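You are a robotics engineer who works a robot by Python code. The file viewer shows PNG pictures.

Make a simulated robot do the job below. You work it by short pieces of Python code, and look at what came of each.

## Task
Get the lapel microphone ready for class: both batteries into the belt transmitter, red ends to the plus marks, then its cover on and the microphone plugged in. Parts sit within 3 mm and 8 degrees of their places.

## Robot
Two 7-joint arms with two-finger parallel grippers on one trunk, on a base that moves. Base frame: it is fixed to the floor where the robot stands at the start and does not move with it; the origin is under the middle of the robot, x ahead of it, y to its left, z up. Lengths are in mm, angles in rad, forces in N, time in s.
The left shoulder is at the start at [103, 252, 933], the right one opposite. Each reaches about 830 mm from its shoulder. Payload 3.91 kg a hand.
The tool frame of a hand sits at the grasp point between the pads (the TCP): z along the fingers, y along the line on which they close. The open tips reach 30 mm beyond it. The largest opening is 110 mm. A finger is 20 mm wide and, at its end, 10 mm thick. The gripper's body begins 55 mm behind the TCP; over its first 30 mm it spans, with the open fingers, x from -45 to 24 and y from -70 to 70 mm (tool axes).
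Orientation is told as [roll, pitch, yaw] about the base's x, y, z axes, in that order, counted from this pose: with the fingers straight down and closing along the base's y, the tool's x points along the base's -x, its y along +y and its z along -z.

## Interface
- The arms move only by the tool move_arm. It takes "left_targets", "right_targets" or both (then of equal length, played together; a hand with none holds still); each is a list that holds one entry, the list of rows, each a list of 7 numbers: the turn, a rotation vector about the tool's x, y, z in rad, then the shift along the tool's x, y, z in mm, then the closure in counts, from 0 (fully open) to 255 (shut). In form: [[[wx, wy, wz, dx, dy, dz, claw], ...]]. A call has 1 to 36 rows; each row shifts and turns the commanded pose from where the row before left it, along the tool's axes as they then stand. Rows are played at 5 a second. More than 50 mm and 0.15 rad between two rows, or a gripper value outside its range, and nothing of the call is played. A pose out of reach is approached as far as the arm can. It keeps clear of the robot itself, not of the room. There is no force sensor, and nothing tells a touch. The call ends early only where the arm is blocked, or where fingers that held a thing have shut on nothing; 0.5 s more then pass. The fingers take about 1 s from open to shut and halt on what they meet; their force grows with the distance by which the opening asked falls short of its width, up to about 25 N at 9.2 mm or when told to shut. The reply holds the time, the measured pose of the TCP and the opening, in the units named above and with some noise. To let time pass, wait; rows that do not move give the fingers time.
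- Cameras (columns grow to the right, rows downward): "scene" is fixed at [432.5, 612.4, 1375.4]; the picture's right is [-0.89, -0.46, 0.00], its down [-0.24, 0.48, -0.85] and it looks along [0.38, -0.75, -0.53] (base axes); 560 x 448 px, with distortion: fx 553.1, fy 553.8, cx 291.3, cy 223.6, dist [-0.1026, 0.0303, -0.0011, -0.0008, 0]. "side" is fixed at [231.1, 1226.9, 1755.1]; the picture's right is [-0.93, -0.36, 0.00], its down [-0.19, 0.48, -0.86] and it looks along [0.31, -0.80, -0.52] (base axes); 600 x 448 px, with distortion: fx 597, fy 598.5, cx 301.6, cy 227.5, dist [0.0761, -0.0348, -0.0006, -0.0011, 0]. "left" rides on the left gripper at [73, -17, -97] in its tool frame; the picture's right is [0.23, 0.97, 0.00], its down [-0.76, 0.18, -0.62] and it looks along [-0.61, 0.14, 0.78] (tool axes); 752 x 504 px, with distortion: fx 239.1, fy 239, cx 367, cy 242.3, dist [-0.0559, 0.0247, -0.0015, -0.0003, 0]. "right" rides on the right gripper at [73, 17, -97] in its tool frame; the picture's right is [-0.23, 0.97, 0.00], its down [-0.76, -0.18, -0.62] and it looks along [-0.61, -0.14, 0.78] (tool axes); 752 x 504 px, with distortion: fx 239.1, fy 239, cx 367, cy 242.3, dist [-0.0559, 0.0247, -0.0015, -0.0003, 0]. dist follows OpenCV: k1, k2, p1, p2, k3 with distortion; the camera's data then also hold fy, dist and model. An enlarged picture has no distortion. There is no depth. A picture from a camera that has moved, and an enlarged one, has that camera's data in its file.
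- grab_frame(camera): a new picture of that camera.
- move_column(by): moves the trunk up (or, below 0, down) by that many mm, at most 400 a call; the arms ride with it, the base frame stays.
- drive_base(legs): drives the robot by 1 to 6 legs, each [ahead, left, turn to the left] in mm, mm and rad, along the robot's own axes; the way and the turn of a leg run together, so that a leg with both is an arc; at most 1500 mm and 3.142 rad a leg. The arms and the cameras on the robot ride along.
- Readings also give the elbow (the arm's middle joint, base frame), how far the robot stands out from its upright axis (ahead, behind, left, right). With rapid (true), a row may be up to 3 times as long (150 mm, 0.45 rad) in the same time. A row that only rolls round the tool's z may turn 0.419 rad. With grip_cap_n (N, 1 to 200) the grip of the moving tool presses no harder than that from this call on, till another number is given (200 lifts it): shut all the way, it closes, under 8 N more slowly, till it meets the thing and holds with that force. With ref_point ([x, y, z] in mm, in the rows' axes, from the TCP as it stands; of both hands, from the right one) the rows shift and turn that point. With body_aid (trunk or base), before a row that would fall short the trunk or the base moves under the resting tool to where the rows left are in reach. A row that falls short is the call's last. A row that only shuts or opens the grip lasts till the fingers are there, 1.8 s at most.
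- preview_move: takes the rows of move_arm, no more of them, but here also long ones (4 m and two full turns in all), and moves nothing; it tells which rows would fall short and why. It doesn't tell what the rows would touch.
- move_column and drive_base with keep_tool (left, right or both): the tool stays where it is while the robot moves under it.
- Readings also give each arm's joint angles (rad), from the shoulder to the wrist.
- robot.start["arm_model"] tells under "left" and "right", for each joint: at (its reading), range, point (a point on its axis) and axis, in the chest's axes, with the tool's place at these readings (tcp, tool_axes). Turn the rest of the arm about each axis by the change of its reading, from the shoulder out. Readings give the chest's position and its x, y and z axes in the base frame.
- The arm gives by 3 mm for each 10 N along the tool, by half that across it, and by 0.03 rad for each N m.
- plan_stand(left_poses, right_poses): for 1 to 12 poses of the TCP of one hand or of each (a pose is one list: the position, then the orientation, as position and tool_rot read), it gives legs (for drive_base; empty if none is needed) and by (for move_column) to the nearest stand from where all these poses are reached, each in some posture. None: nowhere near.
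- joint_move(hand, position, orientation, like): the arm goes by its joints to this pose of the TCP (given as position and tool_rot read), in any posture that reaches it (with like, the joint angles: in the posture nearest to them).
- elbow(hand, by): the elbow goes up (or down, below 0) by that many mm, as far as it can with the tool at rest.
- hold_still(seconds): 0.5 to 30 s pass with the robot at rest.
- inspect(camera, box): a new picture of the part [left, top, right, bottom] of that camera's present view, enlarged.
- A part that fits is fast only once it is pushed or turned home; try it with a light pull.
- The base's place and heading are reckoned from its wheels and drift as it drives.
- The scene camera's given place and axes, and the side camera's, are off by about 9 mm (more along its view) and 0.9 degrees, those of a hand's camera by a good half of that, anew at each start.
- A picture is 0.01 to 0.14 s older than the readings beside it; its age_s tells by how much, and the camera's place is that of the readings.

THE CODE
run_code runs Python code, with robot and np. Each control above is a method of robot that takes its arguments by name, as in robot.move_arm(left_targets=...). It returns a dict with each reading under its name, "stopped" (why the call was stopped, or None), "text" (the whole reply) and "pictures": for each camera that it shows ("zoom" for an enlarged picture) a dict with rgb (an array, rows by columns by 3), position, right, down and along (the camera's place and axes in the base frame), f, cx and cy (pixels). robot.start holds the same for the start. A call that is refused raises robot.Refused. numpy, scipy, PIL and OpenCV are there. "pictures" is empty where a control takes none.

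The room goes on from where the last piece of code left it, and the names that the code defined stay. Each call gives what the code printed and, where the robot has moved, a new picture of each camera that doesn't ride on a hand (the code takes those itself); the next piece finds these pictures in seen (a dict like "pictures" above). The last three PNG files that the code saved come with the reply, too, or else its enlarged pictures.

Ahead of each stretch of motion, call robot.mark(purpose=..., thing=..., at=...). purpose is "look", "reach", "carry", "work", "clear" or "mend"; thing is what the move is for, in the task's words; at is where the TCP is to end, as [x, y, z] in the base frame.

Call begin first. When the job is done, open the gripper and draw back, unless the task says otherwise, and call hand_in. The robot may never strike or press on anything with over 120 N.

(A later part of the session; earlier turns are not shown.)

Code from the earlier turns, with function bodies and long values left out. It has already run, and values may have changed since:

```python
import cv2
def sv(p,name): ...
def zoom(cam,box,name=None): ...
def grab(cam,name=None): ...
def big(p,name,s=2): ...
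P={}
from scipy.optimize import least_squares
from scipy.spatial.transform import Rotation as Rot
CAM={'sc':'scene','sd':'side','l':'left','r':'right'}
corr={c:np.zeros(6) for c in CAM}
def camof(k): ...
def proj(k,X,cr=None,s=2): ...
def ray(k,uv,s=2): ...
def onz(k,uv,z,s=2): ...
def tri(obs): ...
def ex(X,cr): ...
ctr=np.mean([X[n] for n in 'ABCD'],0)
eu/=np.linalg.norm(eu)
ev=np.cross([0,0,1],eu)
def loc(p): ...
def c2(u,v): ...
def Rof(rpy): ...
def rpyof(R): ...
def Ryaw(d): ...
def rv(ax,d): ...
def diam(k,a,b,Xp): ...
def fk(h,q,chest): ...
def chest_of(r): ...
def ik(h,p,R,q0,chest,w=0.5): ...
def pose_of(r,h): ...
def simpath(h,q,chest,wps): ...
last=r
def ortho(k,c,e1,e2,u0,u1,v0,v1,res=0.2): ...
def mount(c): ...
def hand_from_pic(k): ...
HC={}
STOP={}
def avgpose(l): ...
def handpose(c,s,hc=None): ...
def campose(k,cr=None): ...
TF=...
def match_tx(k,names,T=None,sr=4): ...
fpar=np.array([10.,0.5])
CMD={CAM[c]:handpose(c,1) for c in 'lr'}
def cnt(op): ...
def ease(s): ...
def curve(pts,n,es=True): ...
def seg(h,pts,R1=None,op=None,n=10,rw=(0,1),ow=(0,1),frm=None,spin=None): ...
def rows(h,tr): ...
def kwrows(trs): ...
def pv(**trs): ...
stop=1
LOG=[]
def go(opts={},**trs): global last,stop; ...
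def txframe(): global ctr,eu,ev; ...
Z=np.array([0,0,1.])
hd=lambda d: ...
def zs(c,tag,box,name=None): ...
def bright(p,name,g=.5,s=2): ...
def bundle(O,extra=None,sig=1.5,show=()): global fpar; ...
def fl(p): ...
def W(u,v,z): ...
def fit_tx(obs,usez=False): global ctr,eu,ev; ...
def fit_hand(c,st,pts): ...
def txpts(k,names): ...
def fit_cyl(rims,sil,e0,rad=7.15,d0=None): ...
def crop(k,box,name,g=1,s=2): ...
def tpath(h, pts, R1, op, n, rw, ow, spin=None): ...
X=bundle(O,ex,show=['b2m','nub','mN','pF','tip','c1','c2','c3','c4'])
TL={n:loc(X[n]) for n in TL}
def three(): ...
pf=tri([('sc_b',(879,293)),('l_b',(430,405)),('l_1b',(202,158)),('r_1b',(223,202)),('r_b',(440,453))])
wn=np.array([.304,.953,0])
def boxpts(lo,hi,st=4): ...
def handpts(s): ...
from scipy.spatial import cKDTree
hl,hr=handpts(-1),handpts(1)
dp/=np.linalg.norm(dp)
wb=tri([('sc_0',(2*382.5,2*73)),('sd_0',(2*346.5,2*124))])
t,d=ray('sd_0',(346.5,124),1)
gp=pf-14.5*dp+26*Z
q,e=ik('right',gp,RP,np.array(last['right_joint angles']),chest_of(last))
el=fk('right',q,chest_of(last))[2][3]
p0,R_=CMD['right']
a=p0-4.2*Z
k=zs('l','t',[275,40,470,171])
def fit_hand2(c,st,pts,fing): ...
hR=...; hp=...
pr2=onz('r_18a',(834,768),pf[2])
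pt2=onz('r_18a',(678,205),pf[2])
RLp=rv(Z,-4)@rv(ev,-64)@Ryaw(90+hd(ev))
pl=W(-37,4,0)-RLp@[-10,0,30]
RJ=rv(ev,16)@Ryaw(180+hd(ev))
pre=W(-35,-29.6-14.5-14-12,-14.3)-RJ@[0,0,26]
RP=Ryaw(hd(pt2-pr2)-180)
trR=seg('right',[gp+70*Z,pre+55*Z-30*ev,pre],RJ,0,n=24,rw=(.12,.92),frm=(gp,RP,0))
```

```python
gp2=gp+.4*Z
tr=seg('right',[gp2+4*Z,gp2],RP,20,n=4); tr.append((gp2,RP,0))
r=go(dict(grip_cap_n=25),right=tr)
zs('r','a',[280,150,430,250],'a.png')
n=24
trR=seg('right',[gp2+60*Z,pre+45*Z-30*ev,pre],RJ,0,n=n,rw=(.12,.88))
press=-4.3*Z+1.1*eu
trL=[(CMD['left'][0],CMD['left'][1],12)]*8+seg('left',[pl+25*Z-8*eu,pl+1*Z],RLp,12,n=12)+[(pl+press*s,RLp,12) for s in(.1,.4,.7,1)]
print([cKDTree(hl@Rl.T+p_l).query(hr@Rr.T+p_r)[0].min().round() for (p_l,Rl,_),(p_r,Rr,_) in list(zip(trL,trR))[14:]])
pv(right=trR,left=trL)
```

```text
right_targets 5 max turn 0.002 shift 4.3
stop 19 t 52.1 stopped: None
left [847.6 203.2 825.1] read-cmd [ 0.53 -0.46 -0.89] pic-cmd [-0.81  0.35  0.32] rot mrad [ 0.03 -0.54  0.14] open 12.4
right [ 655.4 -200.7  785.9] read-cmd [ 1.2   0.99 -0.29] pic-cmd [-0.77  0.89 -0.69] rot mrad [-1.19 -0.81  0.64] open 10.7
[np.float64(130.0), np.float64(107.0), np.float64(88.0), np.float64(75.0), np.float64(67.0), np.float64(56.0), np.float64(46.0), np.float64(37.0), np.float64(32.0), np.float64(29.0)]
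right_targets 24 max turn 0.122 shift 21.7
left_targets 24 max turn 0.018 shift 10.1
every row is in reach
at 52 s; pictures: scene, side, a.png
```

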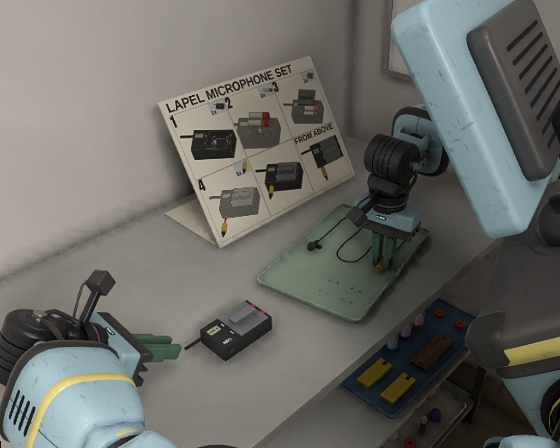

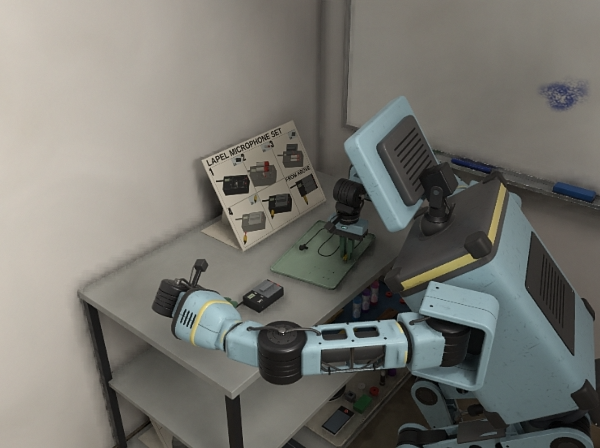

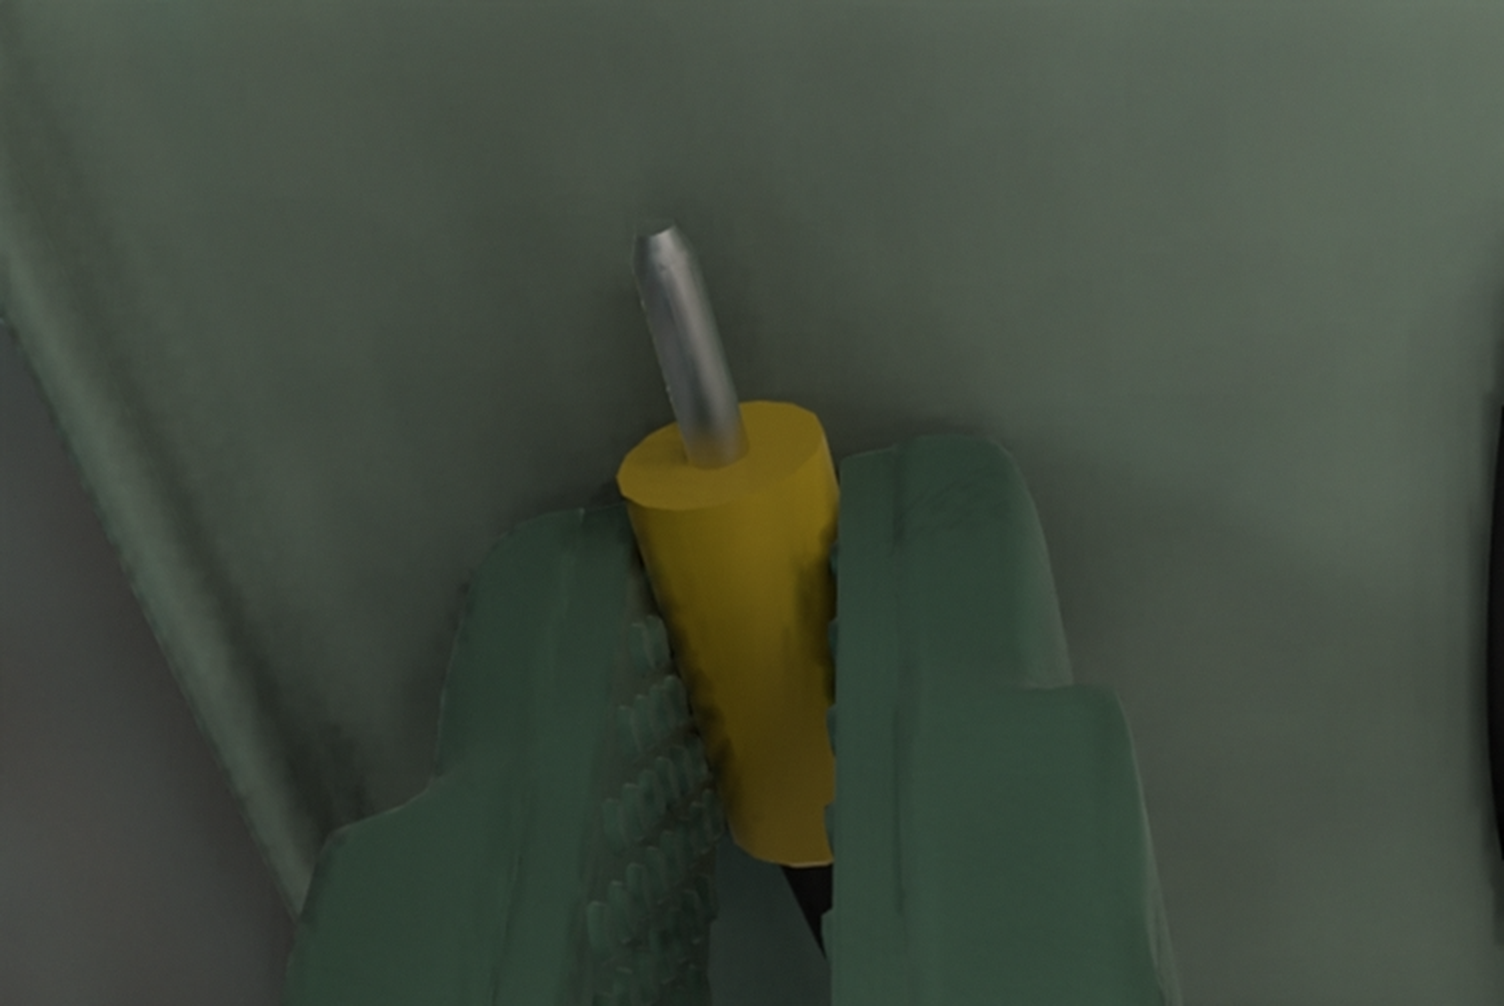

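```python
robot.mark(purpose='carry',thing='microphone plug',at=fl(pre))
r=go(right=trR,left=trL)
def zat(c,tag,Xw,w,name=None):
    k0={'sc':'sc_0','sd':'sd_0'}.get(c,f'{c}_s{stop}'); u,v=proj(k0,Xw,s=1); H,Wd=P[k0]['rgb'].shape[:2]; h=w*H/Wd
    u=np.clip(u,w/2,Wd-w/2); v=np.clip(v,h/2,H-h/2)
    return zs(c,tag,[u-w/2,v-h/2,u+w/2,v+h/2],name)
zat('sc','j',W(-25,-30,-10),94,'a.png'); zat('l','j',W(-30,-30,-5),200,'b.png'); zat('r','j',W(-30,-22,-5),290,'c.png')
```

```text
right_targets 24 max turn 0.122 shift 21.7
left_targets 24 max turn 0.018 shift 10.1
stop 20 t 57.3 stopped: None
left [825.7 125.3 799.9] read-cmd [-1.14  1.57  3.9 ] pic-cmd [-0.68  2.21  3.69] rot mrad [-3.15 -1.09  2.95] open 12.4
right [746.2 117.1 787.5] read-cmd [ 0.74 -0.22 -1.35] pic-cmd [ 0.35 -0.16 -1.27] rot mrad [-1.83 -4.22 -1.3 ] open 10.7
at 57 s; pictures: scene, side, a.png, b.png, c.png
```

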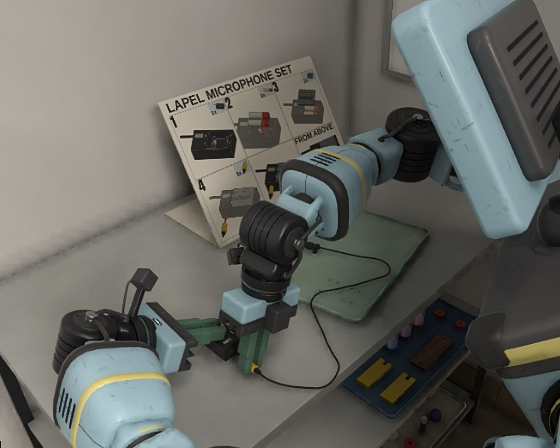

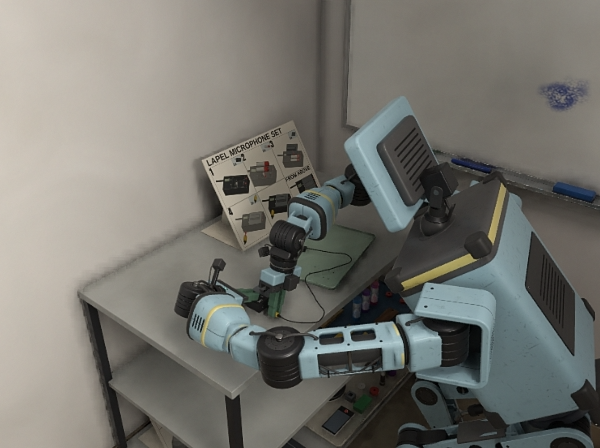

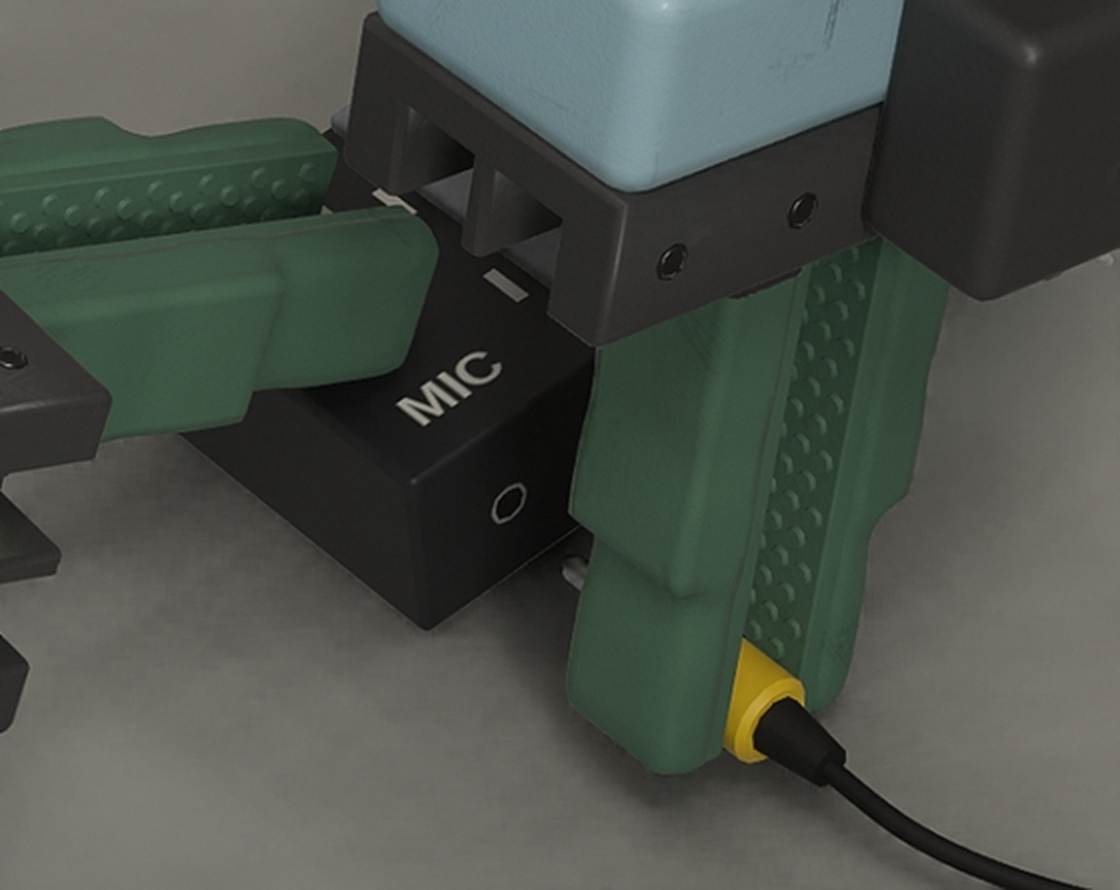

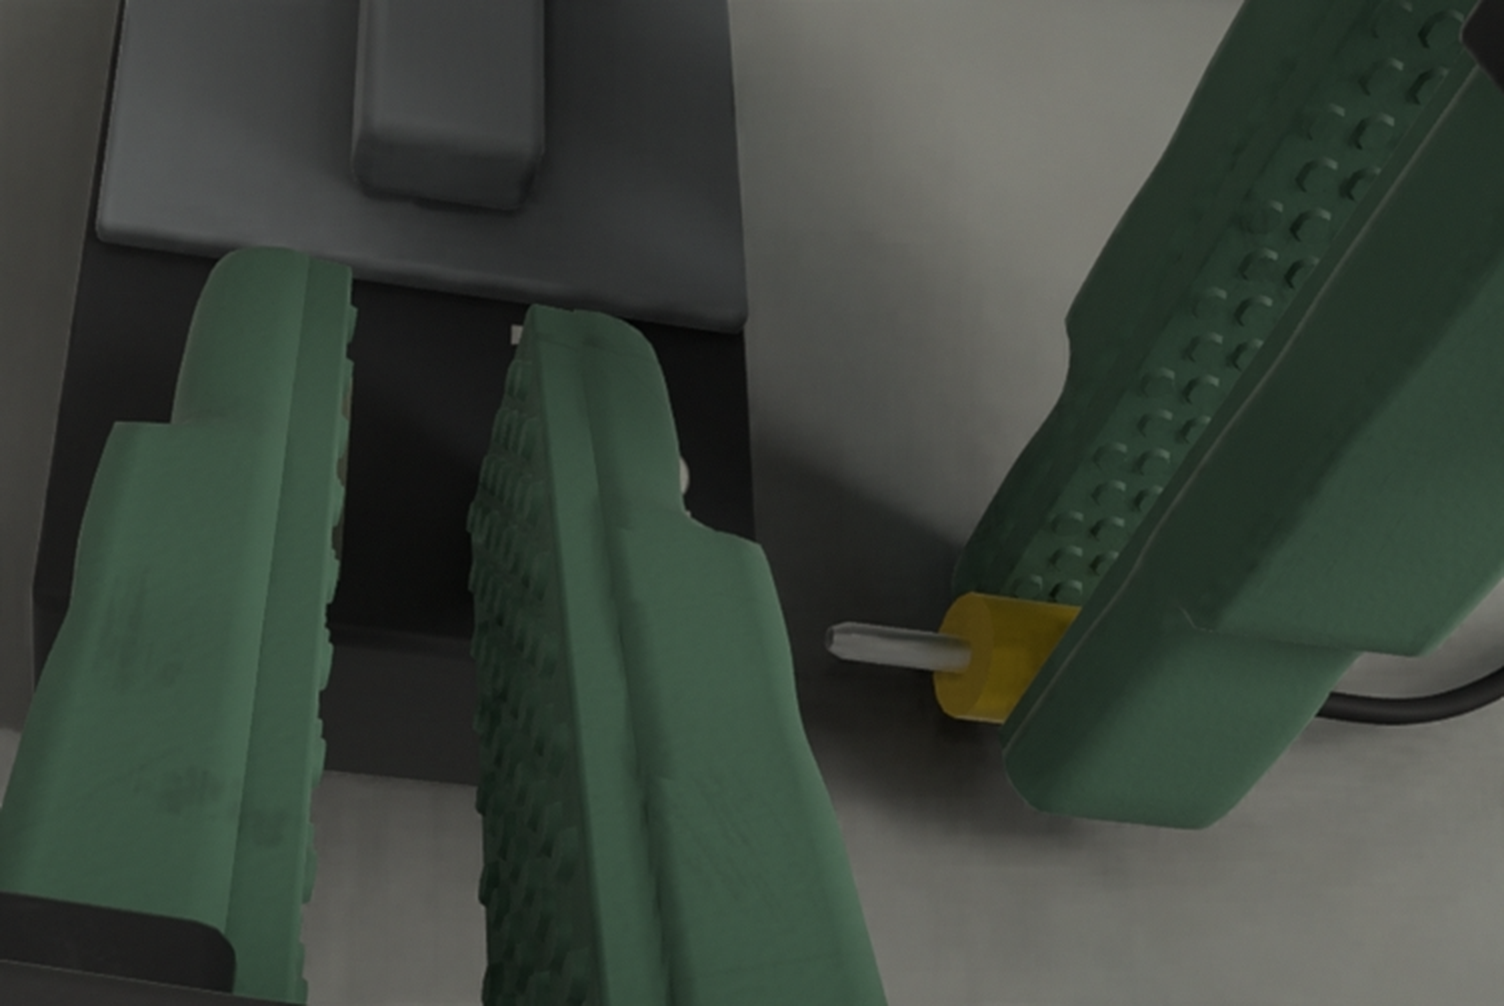

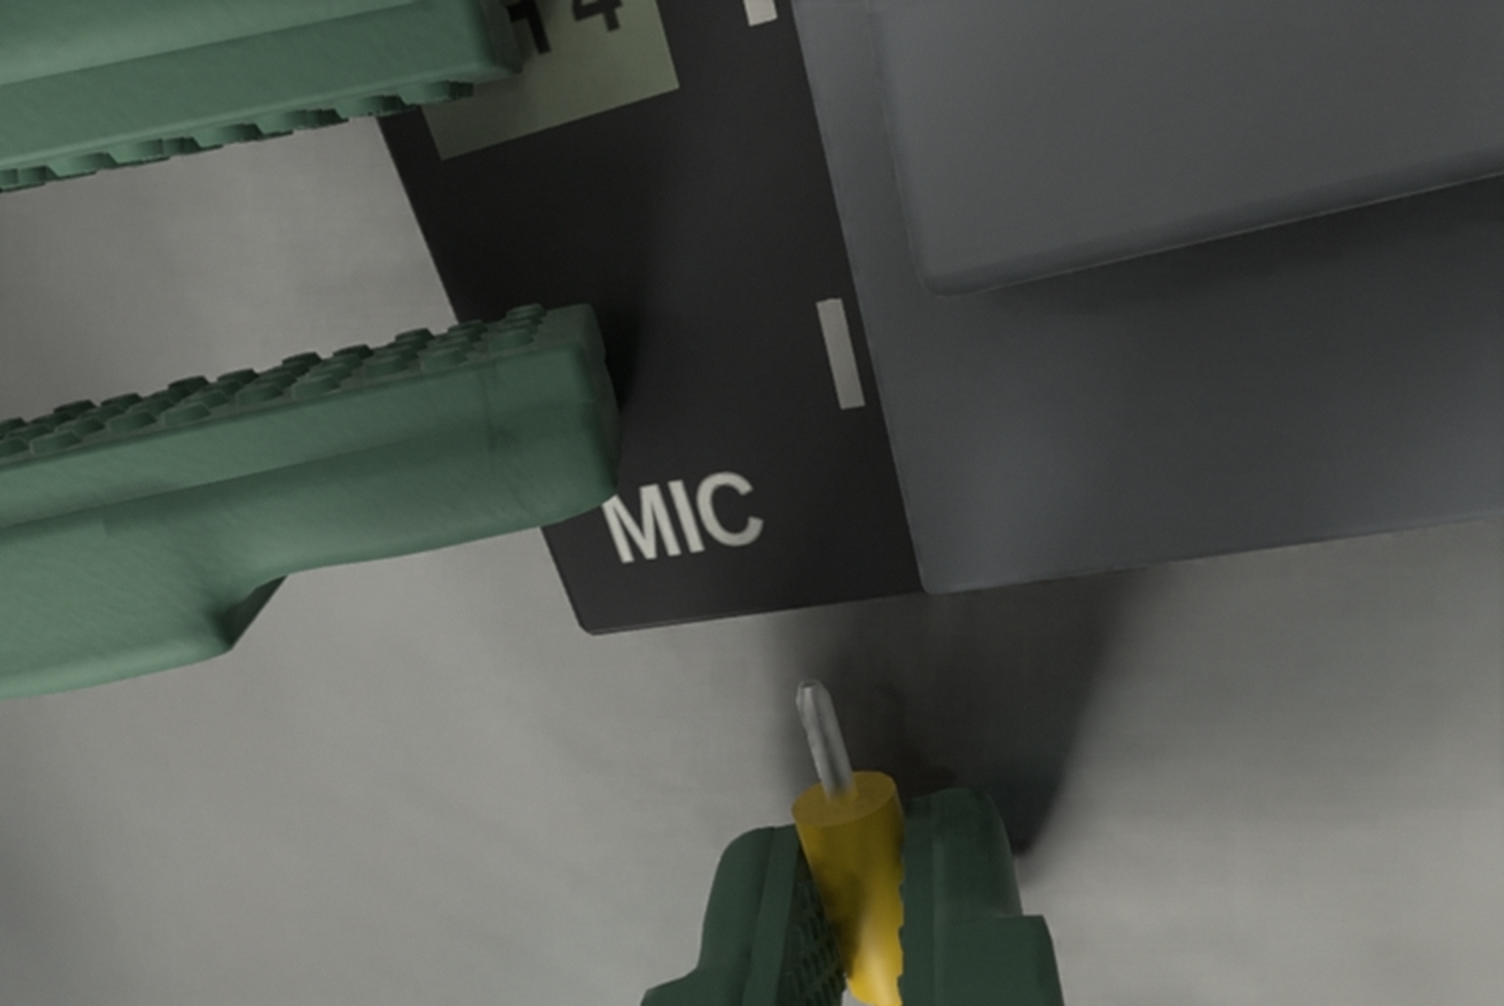

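```python
TL['cF']=loc(onz('sc_18t',(411,356),ctr[2]+2.4)); TL['cN']=loc(onz('sc_18t',(694,556),ctr[2]+2.4)); print(TL['cF'],TL['cN'],TL['jack'])
def onv(k,uv,v):
    t,d=ray(k,uv); return t+d*((ctr+v*ev-t)@ev)/(d@ev)
print('jack18',[loc(onv('sc_18t',(589,739),v)) for v in(-29.3,-29.7,-30.1)])
print('pred jack',proj('sc_20j',W(*TL['jack'])), 'from18',proj('sc_20j',onv('sc_18t',(589,739),-30)))
m=match_tx('sc_20j',['mN','mic']); print({n:np.array(m[n])-proj('sc_20j',W(*TL[n])) for n in m})
pts=txpts('r_20j',['mN','mic'])+[('r_20j',W(*TL['d3']),(679,87)),('r_20j',W(*TL['d4']),(443,160))]
hp,hR=fit_hand2('r',20,pts+pts,[])
fit_hand2('l',20,[('l_20j',W(*TL['cF']),(96,226)),('l_20j',W(*TL['cN']),(748,320))]*2,[('sc_20j',1,-1,12.4,(337,149))])
tip=tri([('sc_20j',(567,567)),('l_20j',(831,640)),('r_20j',(808,685))]); ff=tri([('l_20j',(962,655)),('r_20j',(843,797))])
print('tip',loc(tip),'front',loc(ff),hR.T@(tip-hp),hR.T@(ff-hp))
for pr_ in ([0,1],[0,2],[1,2]): print(loc(tri([[('sc_20j',(567,567)),('l_20j',(831,640)),('r_20j',(808,685))][i] for i in pr_])))
print('rear',loc(onv('sc_20j',(768,720),loc(ff)[1]-26)),'axis',hR[:,0]@np.array([eu,ev,Z]).T)
im=P['sc_20j']['rgb'][225:310,225:310]; bright(dict(rgb=im),'a.png',.5,10)
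```

```text
[-15.01  28.27   2.4 ] [-14.08 -28.26   2.4 ] [-35.   -30.07 -13.91]
jack18 [array([-34.51, -29.3 , -14.77]), array([-34.8 , -29.7 , -14.27]), array([-35.1 , -30.1 , -13.77])]
pred jack [508.57 502.55] from18 [508.11 502.3 ]
{'mN': array([-0.14,  0.53]), 'mic': array([0.17, 0.86])}
hand r [745.73 118.28 787.58] loc [-28.82 -70.13   9.41] [-15.98   0.26 162.43] -cmd [ 0.27  0.95 -1.28] cost 0.9815620092754143
hand l [825.49 124.81 799.81] loc [-59.05   3.96  21.65] [-0.22 64.16 68.51] -cmd [-1.35  1.08  3.81] cost 15.65043649224402
tip [-36.09 -42.77 -15.45] front [-35.8  -55.98 -15.23] [27.24 -0.13 26.03] [14.04  0.07 25.67]
[-35.98 -42.72 -15.62]
[-36.25 -42.88 -15.55]
[-35.99 -42.63 -15.12]
rear [-37.08 -81.98 -13.78] axis [0. 1. 0.]
at 57 s; pictures: a.png
```

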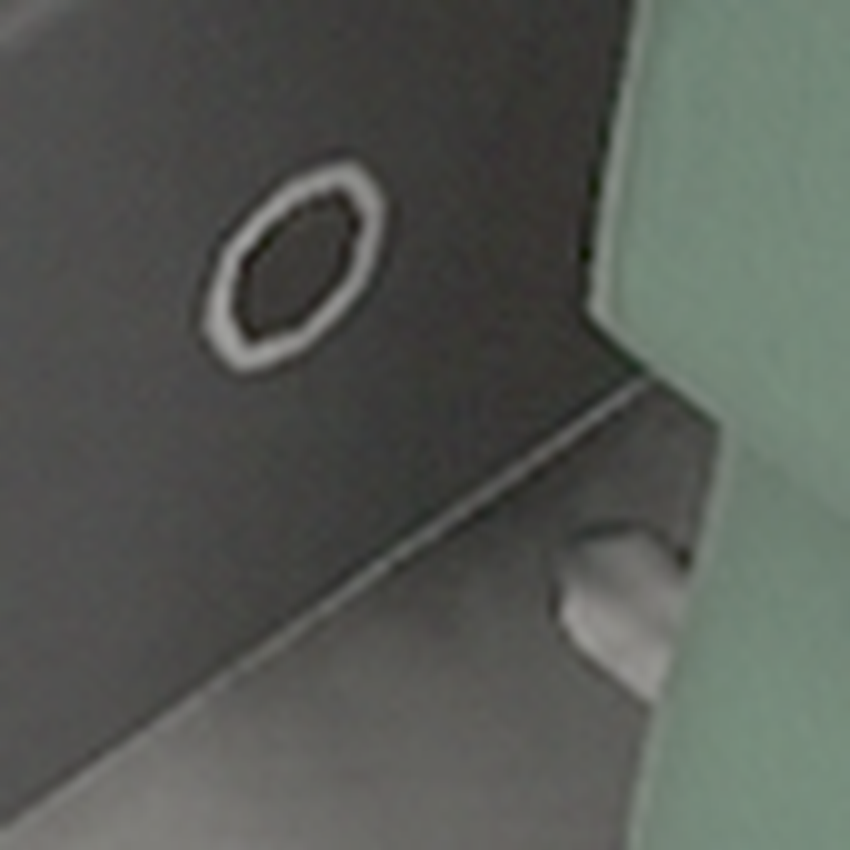

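```python
CMD['right']=handpose('r',20); p0,R_=CMD['right']
dl=1.05*eu+1.4*Z
robot.mark(purpose='work',thing='microphone plug',at=fl(p0+dl+26.3*ev))
r=go(right=seg('right',[p0+dl+5*ev,p0+dl+11.5*ev],RJ,0,n=4))
zat('sc','j',W(-25,-30,-10),94); zat('l','j',W(-30,-30,-5),200); zat('r','j',W(-30,-22,-5),290)
bright(dict(rgb=P['sc_21j']['rgb'][225:310,225:310]),'a.png',.5,10); crop('l_21j',(0,0,1300,900),'b.png'); crop('r_21j',(0,0,1100,1000),'c.png')
pts=txpts('r_21j',['mN','mic']); fit_hand2('r',21,pts*3,[])
```

```text
right_targets 4 max turn 0.001 shift 3.7
stop 21 t 58.5 stopped: None
left [825.8 125.2 799.9] read-cmd [-1.04  1.47  3.9 ] pic-cmd [-0.62  2.13  3.64] rot mrad [-3.55 -0.89  2.95] open 12.4
right [758.2 112.4 788.1] read-cmd [ 1.82 -1.42 -0.88] pic-cmd [-0.27 -0.67  0.68] rot mrad [-1.07  2.89 -1.16] open 10.7
no match r_21j mN 0.8434861
no match r_21j mic 0.83512646
Traceback (most recent call last):
  File "code45", line 7, in <module>
    pts=txpts('r_21j',['mN','mic']); fit_hand2('r',21,pts*3,[])
                                     ~~~~~~~~~^^^^^^^^^^^^^^^^^
  File "code41", line 6, in fit_hand2
    s=least_squares(f,np.zeros(6),x_scale='jac'); HC[c,st]=s.x; hp,hR=handpose(c,st)
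  File "code41", line 5, in f
    return np.r_[np.concatenate(r),x/[.002,.002,.002,.9,.9,.9]]
                 ~~~~~~~~~~~~~~^^^
ValueError: need at least one array to concatenate
at 58 s; pictures: scene, side, a.png, b.png, c.png
```

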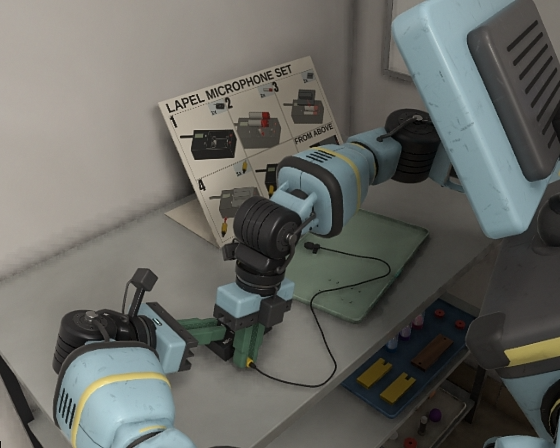

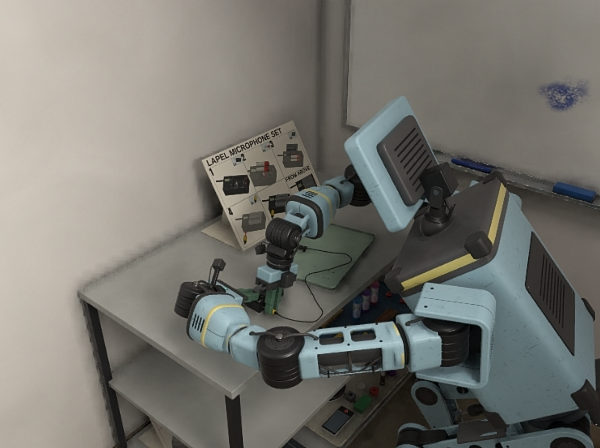

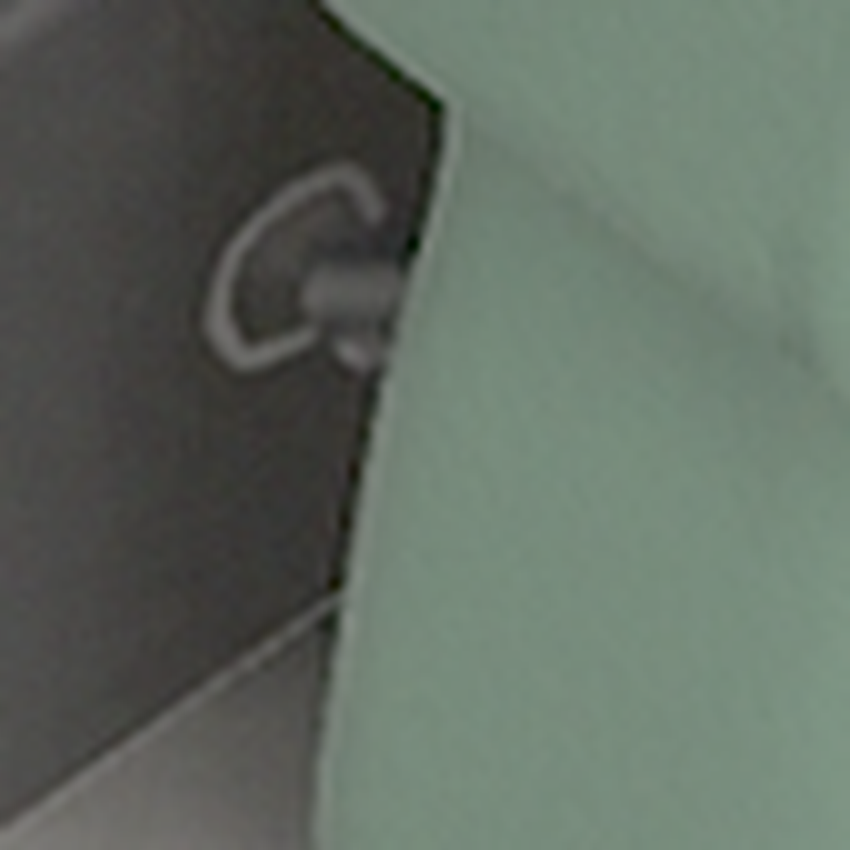

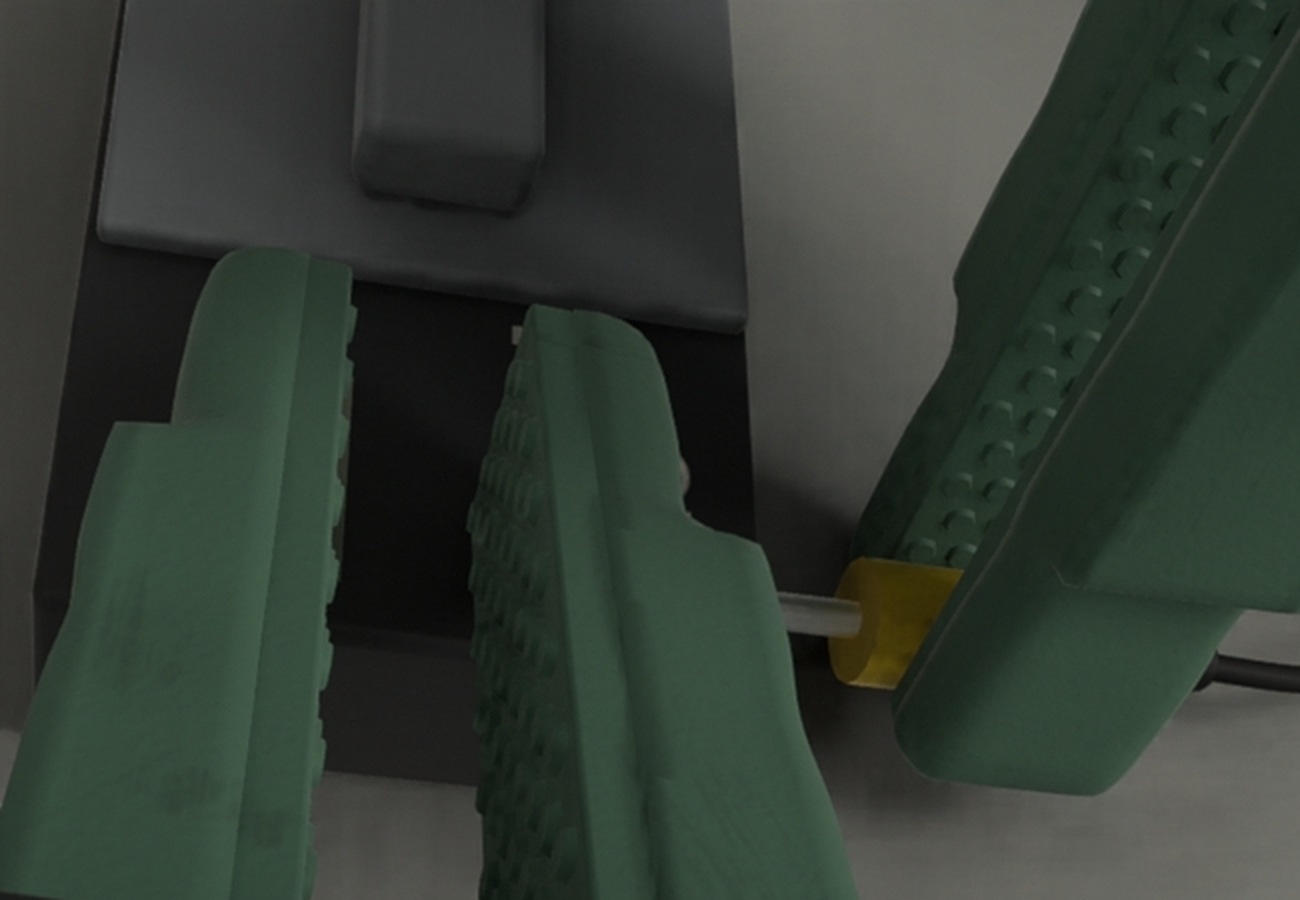

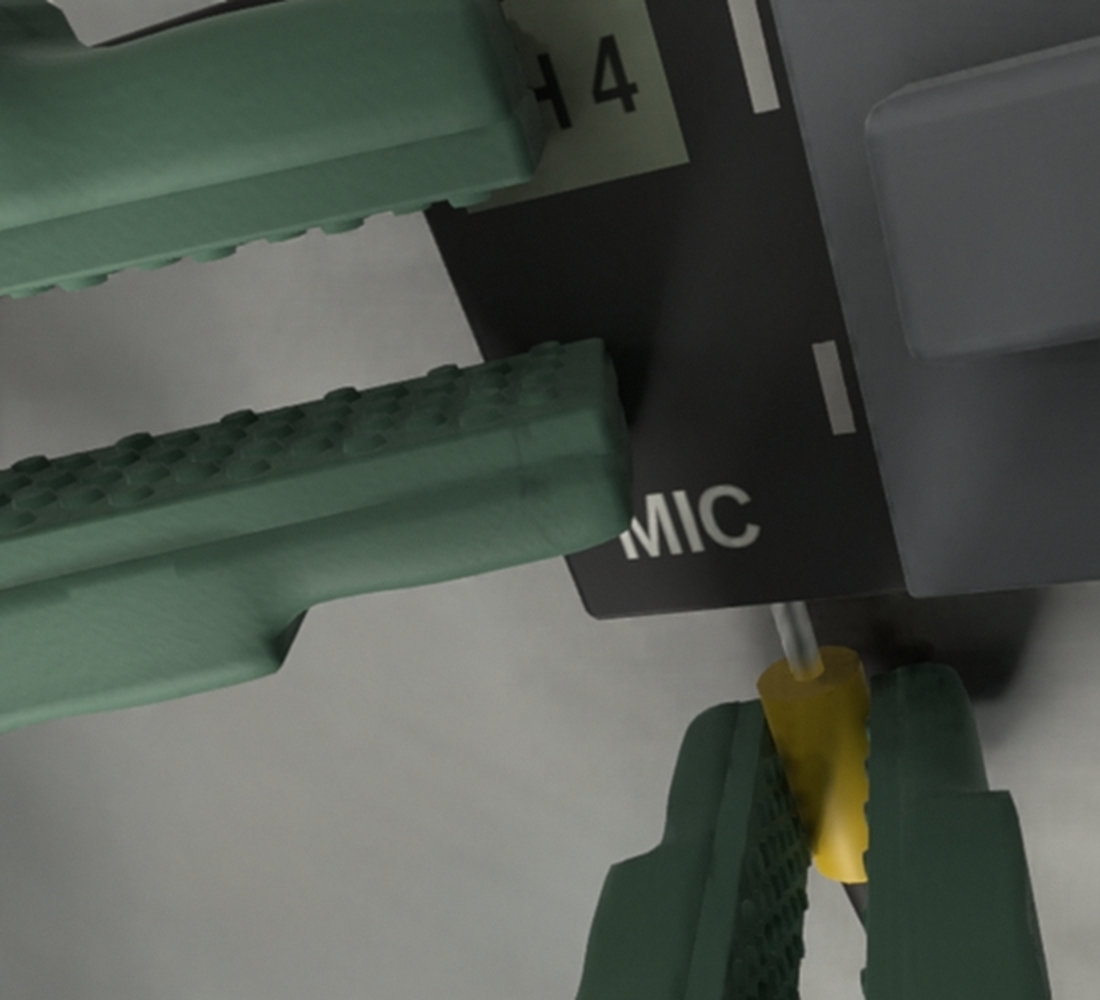

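```python
STOP['l_21j']=20
pts=[('r_21j',W(*TL['mN']),(833.5,389)),('r_21j',W(*TL['d3']),(689,162)),('r_21j',W(*TL['d4']),(468,214))]
hp2,hR2=fit_hand2('r',21,pts*3,[])
print('tip by hand',loc(hp2+hR2@(hR.T@(tip-hp))))
print('front',loc(tri([('l_21j',(854,620)),('r_21j',(809,674))])))
print('scene tip',[loc(onv('sc_21j',(450+330/5,450+285/5),v)) for v in(-30.5,-31,-31.5)])
```

```text
hand r [756.75 113.38 789.02] loc [-27.47 -58.15  10.86] [-15.89  -0.14 162.45] -cmd [ 0.37 -0.43  0.04] cost 0.45556566054638525
tip by hand [-34.7  -30.97 -14.21]
front [-34.34 -44.41 -13.71]
scene tip [array([-34.21, -30.5 , -15.  ]), array([-34.58, -31.  , -14.37]), array([-34.95, -31.5 , -13.75])]
at 58 s; pictures: none, as the robot has not moved
```

```python
CMD['right']=handpose('r',21); p0,R_=CMD['right']
tr=[(p0-.3*eu+s*ev,R_,0) for s in(1.5,4,7,10,12.5,14.5,16.2,17.6)]
r=go(right=tr)
def jviews():
    zat('sc','j',W(-25,-30,-10),94,'a.png'); k=zat('l','j',W(-30,-30,-5),200); zat('r','j',W(-30,-22,-5),290)
    crop(f'l_{stop}j',(0,0,1300,900),'b.png',.7); crop(f'r_{stop}j',(0,0,1100,1000),'c.png',.7)
jviews()
```

```text
right_targets 8 max turn 0.000 shift 3.0
stop 22 t 60.4 stopped: None
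left [825.9 125.2 800. ] read-cmd [-0.94  1.47  4.  ] pic-cmd [-0.5   2.11  3.65] rot mrad [-4.82 -1.22  4.8 ] open 12.4
right [775.2 109.6 788.1] read-cmd [ 1.58  1.23 -0.92] pic-cmd [ 0.11 -1.5   0.48] rot mrad [ 1.74  5.93 -0.33] open 10.7
at 60 s; pictures: scene, side, a.png, b.png, c.png
```

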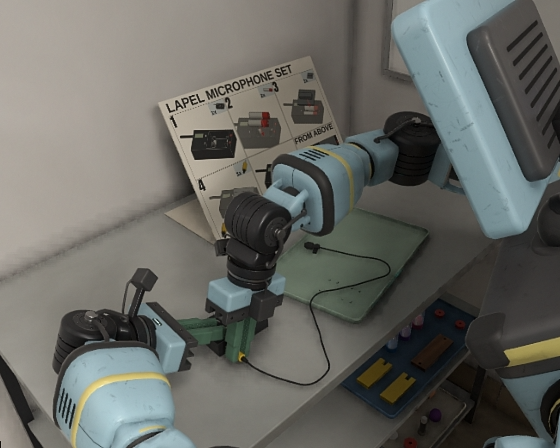

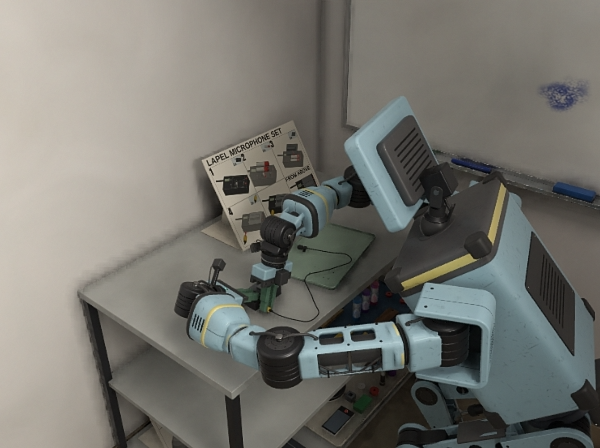

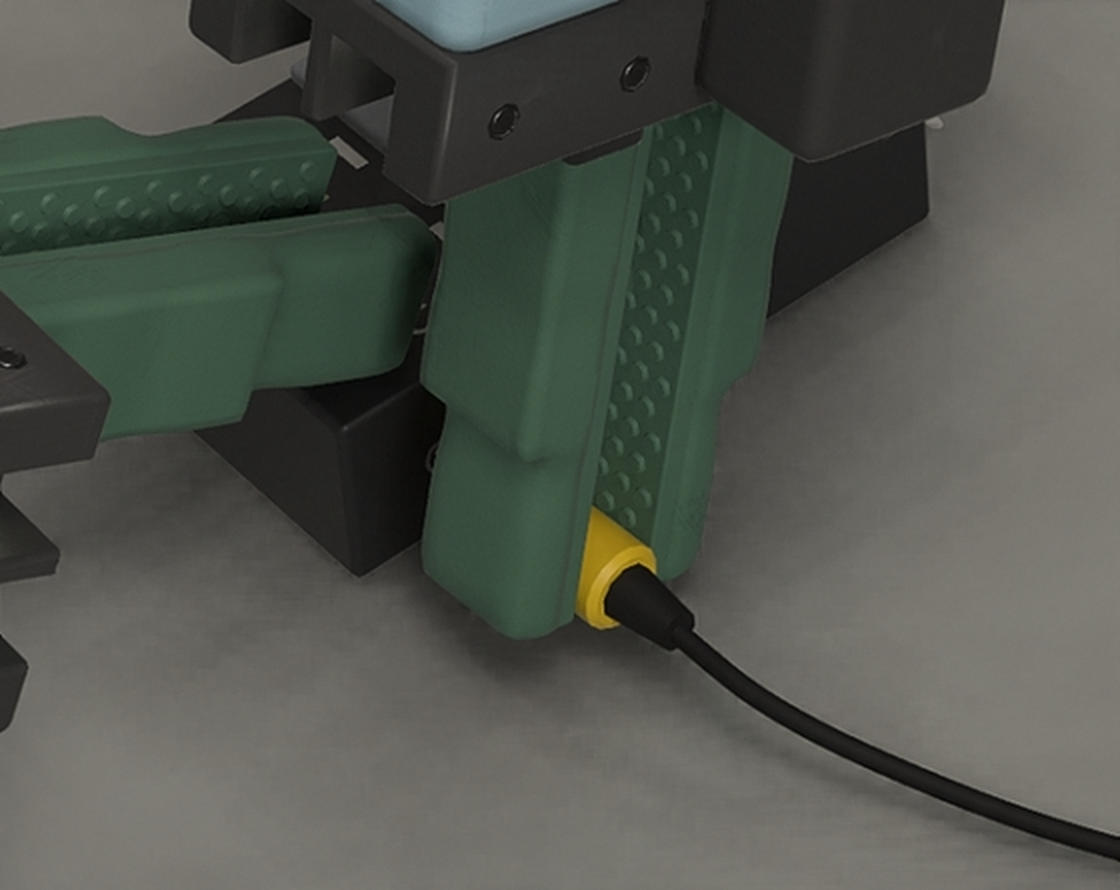

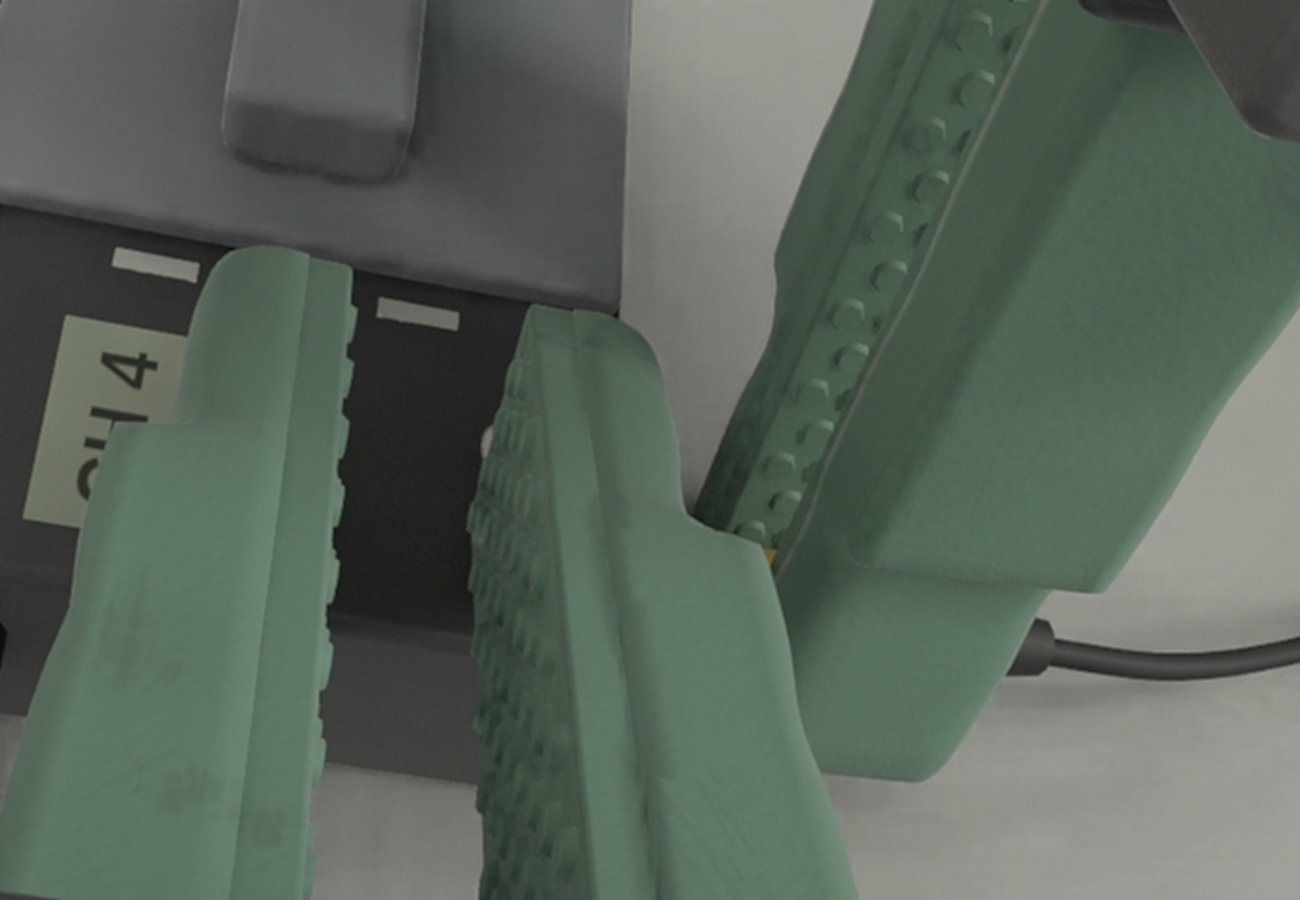

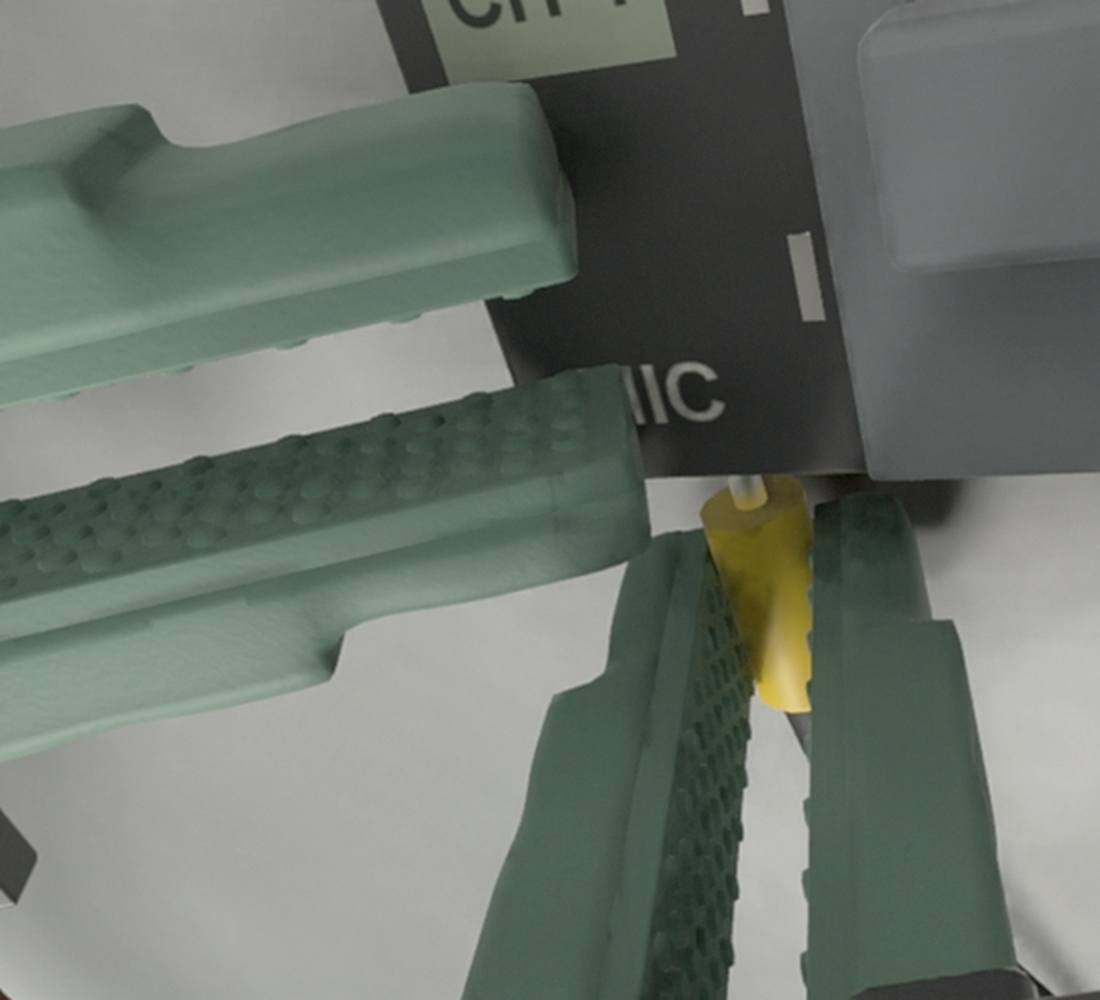

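```python
print(last['text'])
STOP['l_22j']=20
c_old,ev_old,eu_old=ctr.copy(),ev.copy(),eu.copy()
TL['B']=loc(onz('sc_20j',(413,481),ctr[2]-.3)); TL['B0']=loc(onz('sc_20j',(427,632),751)); TL['A0']=loc(onz('sc_18t',(1057,483),751)); print(TL['B'],TL['B0'],TL['A0'])
fit_tx({'l_22j':dict(mF=(156,265),mN=(418,315),d2=(65,316),d1=(23,518),cN=(622,301)),'sc_22j':dict(B=(346,428),B0=(359,578),A0=(930,215))})
pts=[('r_22j',W(*TL['mN']),(806.5,277)),('r_22j',W(*TL['d3']),(676,55))]
hp2,hR2=fit_hand2('r',22,pts*3,[])
tipT,ffT=hR.T@(tip-hp),hR.T@(ff-hp)
print('tip',loc(hp2+hR2@tipT),'front',loc(hp2+hR2@ffT),'pred front px',proj('r_22j',hp2+hR2@ffT))
lp_,lR_=handpose('l',20); print('left tips',[loc(lp_+lR_@[-10,y,30]) for y in(-17,-6,6,17)])
for s_,c,cm,a,b in LOG[-8:]: print(s_,c,a[0],b[0],np.degrees(rpyof(b[1])))
```

```text
time_s: 60.4
left_position: [825.9, 125.2, 800.0]
left_tool_rot: [-0.007, 1.121, 1.195]
left_opening: 12.4
left_joint angles: [2.155, 0.553, -1.531, 1.045, -0.515, 1.436, -1.573]
left_elbow: [605.2, 402.3, 901.5]
right_position: [775.2, 109.6, 788.1]
right_tool_rot: [-0.278, -0.008, 2.836]
right_opening: 10.7
right_joint angles: [2.44, 0.005, -1.707, 1.272, -1.344, 1.22, 1.55]
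right_elbow: [633.2, -223.0, 985.8]
right joints allow a turn about the tool's z of: [1.745, -4.538]
trunk travel left (down, up): [-193.0, 321.0]
robot x, y, heading: [200.5, 5.1, -0.002]
stands out: [737.0, 324.0, 468.0, 308.0]
chest position: [290.6, 0.4, 943.5]
chest axes: [[0.7724, -0.0007, -0.6351], [0.0009, 1.0, 0.0], [0.6351, -0.0006, 0.7724]]
[-49.   -29.28  -0.3 ] [-49.39 -29.2  -27.16] [ 48.88 -29.58 -27.16]
tx [814.21  65.33 778.16] [10.93 -3.18  0.  ] turn -2.416048183494027 rms 2.298320659618201
hand r [773.22 109.01 789.25] loc [-26.91 -53.52  11.09] [-15.89  -0.49 162.44] -cmd [-0.4   0.64  0.23] cost 1.5176494986945173
tip [-35.37 -26.84 -14.15] front [-34.48 -40.02 -13.74] pred front px [751.23 499.99]
left tips [array([-36.75,   6.69,  -0.4 ]), array([-36.97,  -4.31,  -0.42]), array([-37.22, -16.31,  -0.44]), array([-37.44, -27.3 ,  -0.46])]
19 l [847.6 203.2 825.1] [846.26 204.   826.32] [-0.37 55.02 71.96]
19 r [ 655.4 -200.7  785.9] [ 653.43 -200.8   785.5 ] [  0.05  -0.01 -96.58]
20 l [825.7 125.3 799.9] [826.16 125.95 799.69] [-0.34 64.18 68.4 ]
20 r [746.2 117.1 787.5] [745.82 117.16 787.58] [-16.02   0.3  162.46]
21 l [825.8 125.2 799.9] [826.22 125.86 799.64] [-0.33 64.23 68.41]
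21 r [758.2 112.4 788.1] [756.12 113.14 789.66] [-15.91  -0.22 162.36]
22 l [825.9 125.2 800. ] [826.34 125.84 799.65] [-0.36 64.23 68.38]
22 r [775.2 109.6 788.1] [773.74 106.88 789.49] [-15.84  -0.52 162.37]
at 60 s; pictures: none, as the robot has not moved
```

```python
head0=zoom('scene',[430,120,524,195])
CMD['right']=handpose('r',22); CMD['left']=handpose('l',20)
p0,R_=CMD['right']; l0,Rl=CMD['left']
RJ=rv(ev,16)@Ryaw(180+hd(ev)+.5)
def at_front(v): return W(-34.9,v,-13.9)-RJ@ffT
print(loc(at_front(-40))-loc(p0))
press=-5.5*Z+1.2*eu
trL=[(l0+press*s,Rl,12) for s in(.3,.7,1,1,1,1,1)]
Rm=Rot.from_matrix([R_,RJ]).mean().as_matrix()
trR=[(p0,R_,0),(p0,R_,0),((p0+at_front(-40))/2,Rm,0),(at_front(-39.7),RJ,0)]+[(at_front(v),RJ,0) for v in(-38.5,-36.7,-35)]
robot.mark(purpose='mend',thing='microphone plug',at=fl(at_front(-30)))
r=go(right=trR,left=trL)
jviews()
head1=zoom('scene',[430,120,524,195])
gr=lambda p:cv2.cvtColor(p['rgb'],cv2.COLOR_RGB2GRAY).astype(np.float32)
def headshift(a,b):
    f=lambda p:np.clip((p['rgb'][...,2].astype(float)-p['rgb'][...,0]-5)/20,0,1)
    A,B=f(a),f(b); return (B[30:250,:350].sum(1)-A[30:250,:350].sum(1)).mean()
print(headshift(head0,head1))
```

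```text
[-0.87 -0.52 -0.32]
right_targets 7 max turn 0.019 shift 1.8
left_targets 7 max turn 0.000 shift 2.3
stop 23 t 62.1 stopped: None
left [826.7 123.  799.6] read-cmd [ 1.63 -0.68  5.29] pic-cmd [1.22 1.03 4.84] rot mrad [-13.2   -0.82  -0.4 ] open 12.4
right [776.5 108.1 789.4] read-cmd [-1.23 -0.18  0.47] pic-cmd [-2.46 -0.78 -0.21] rot mrad [ 3.05 -1.2   3.94] open 10.7
-6.4025
at 62 s; pictures: scene, side, a.png, b.png, c.png
```

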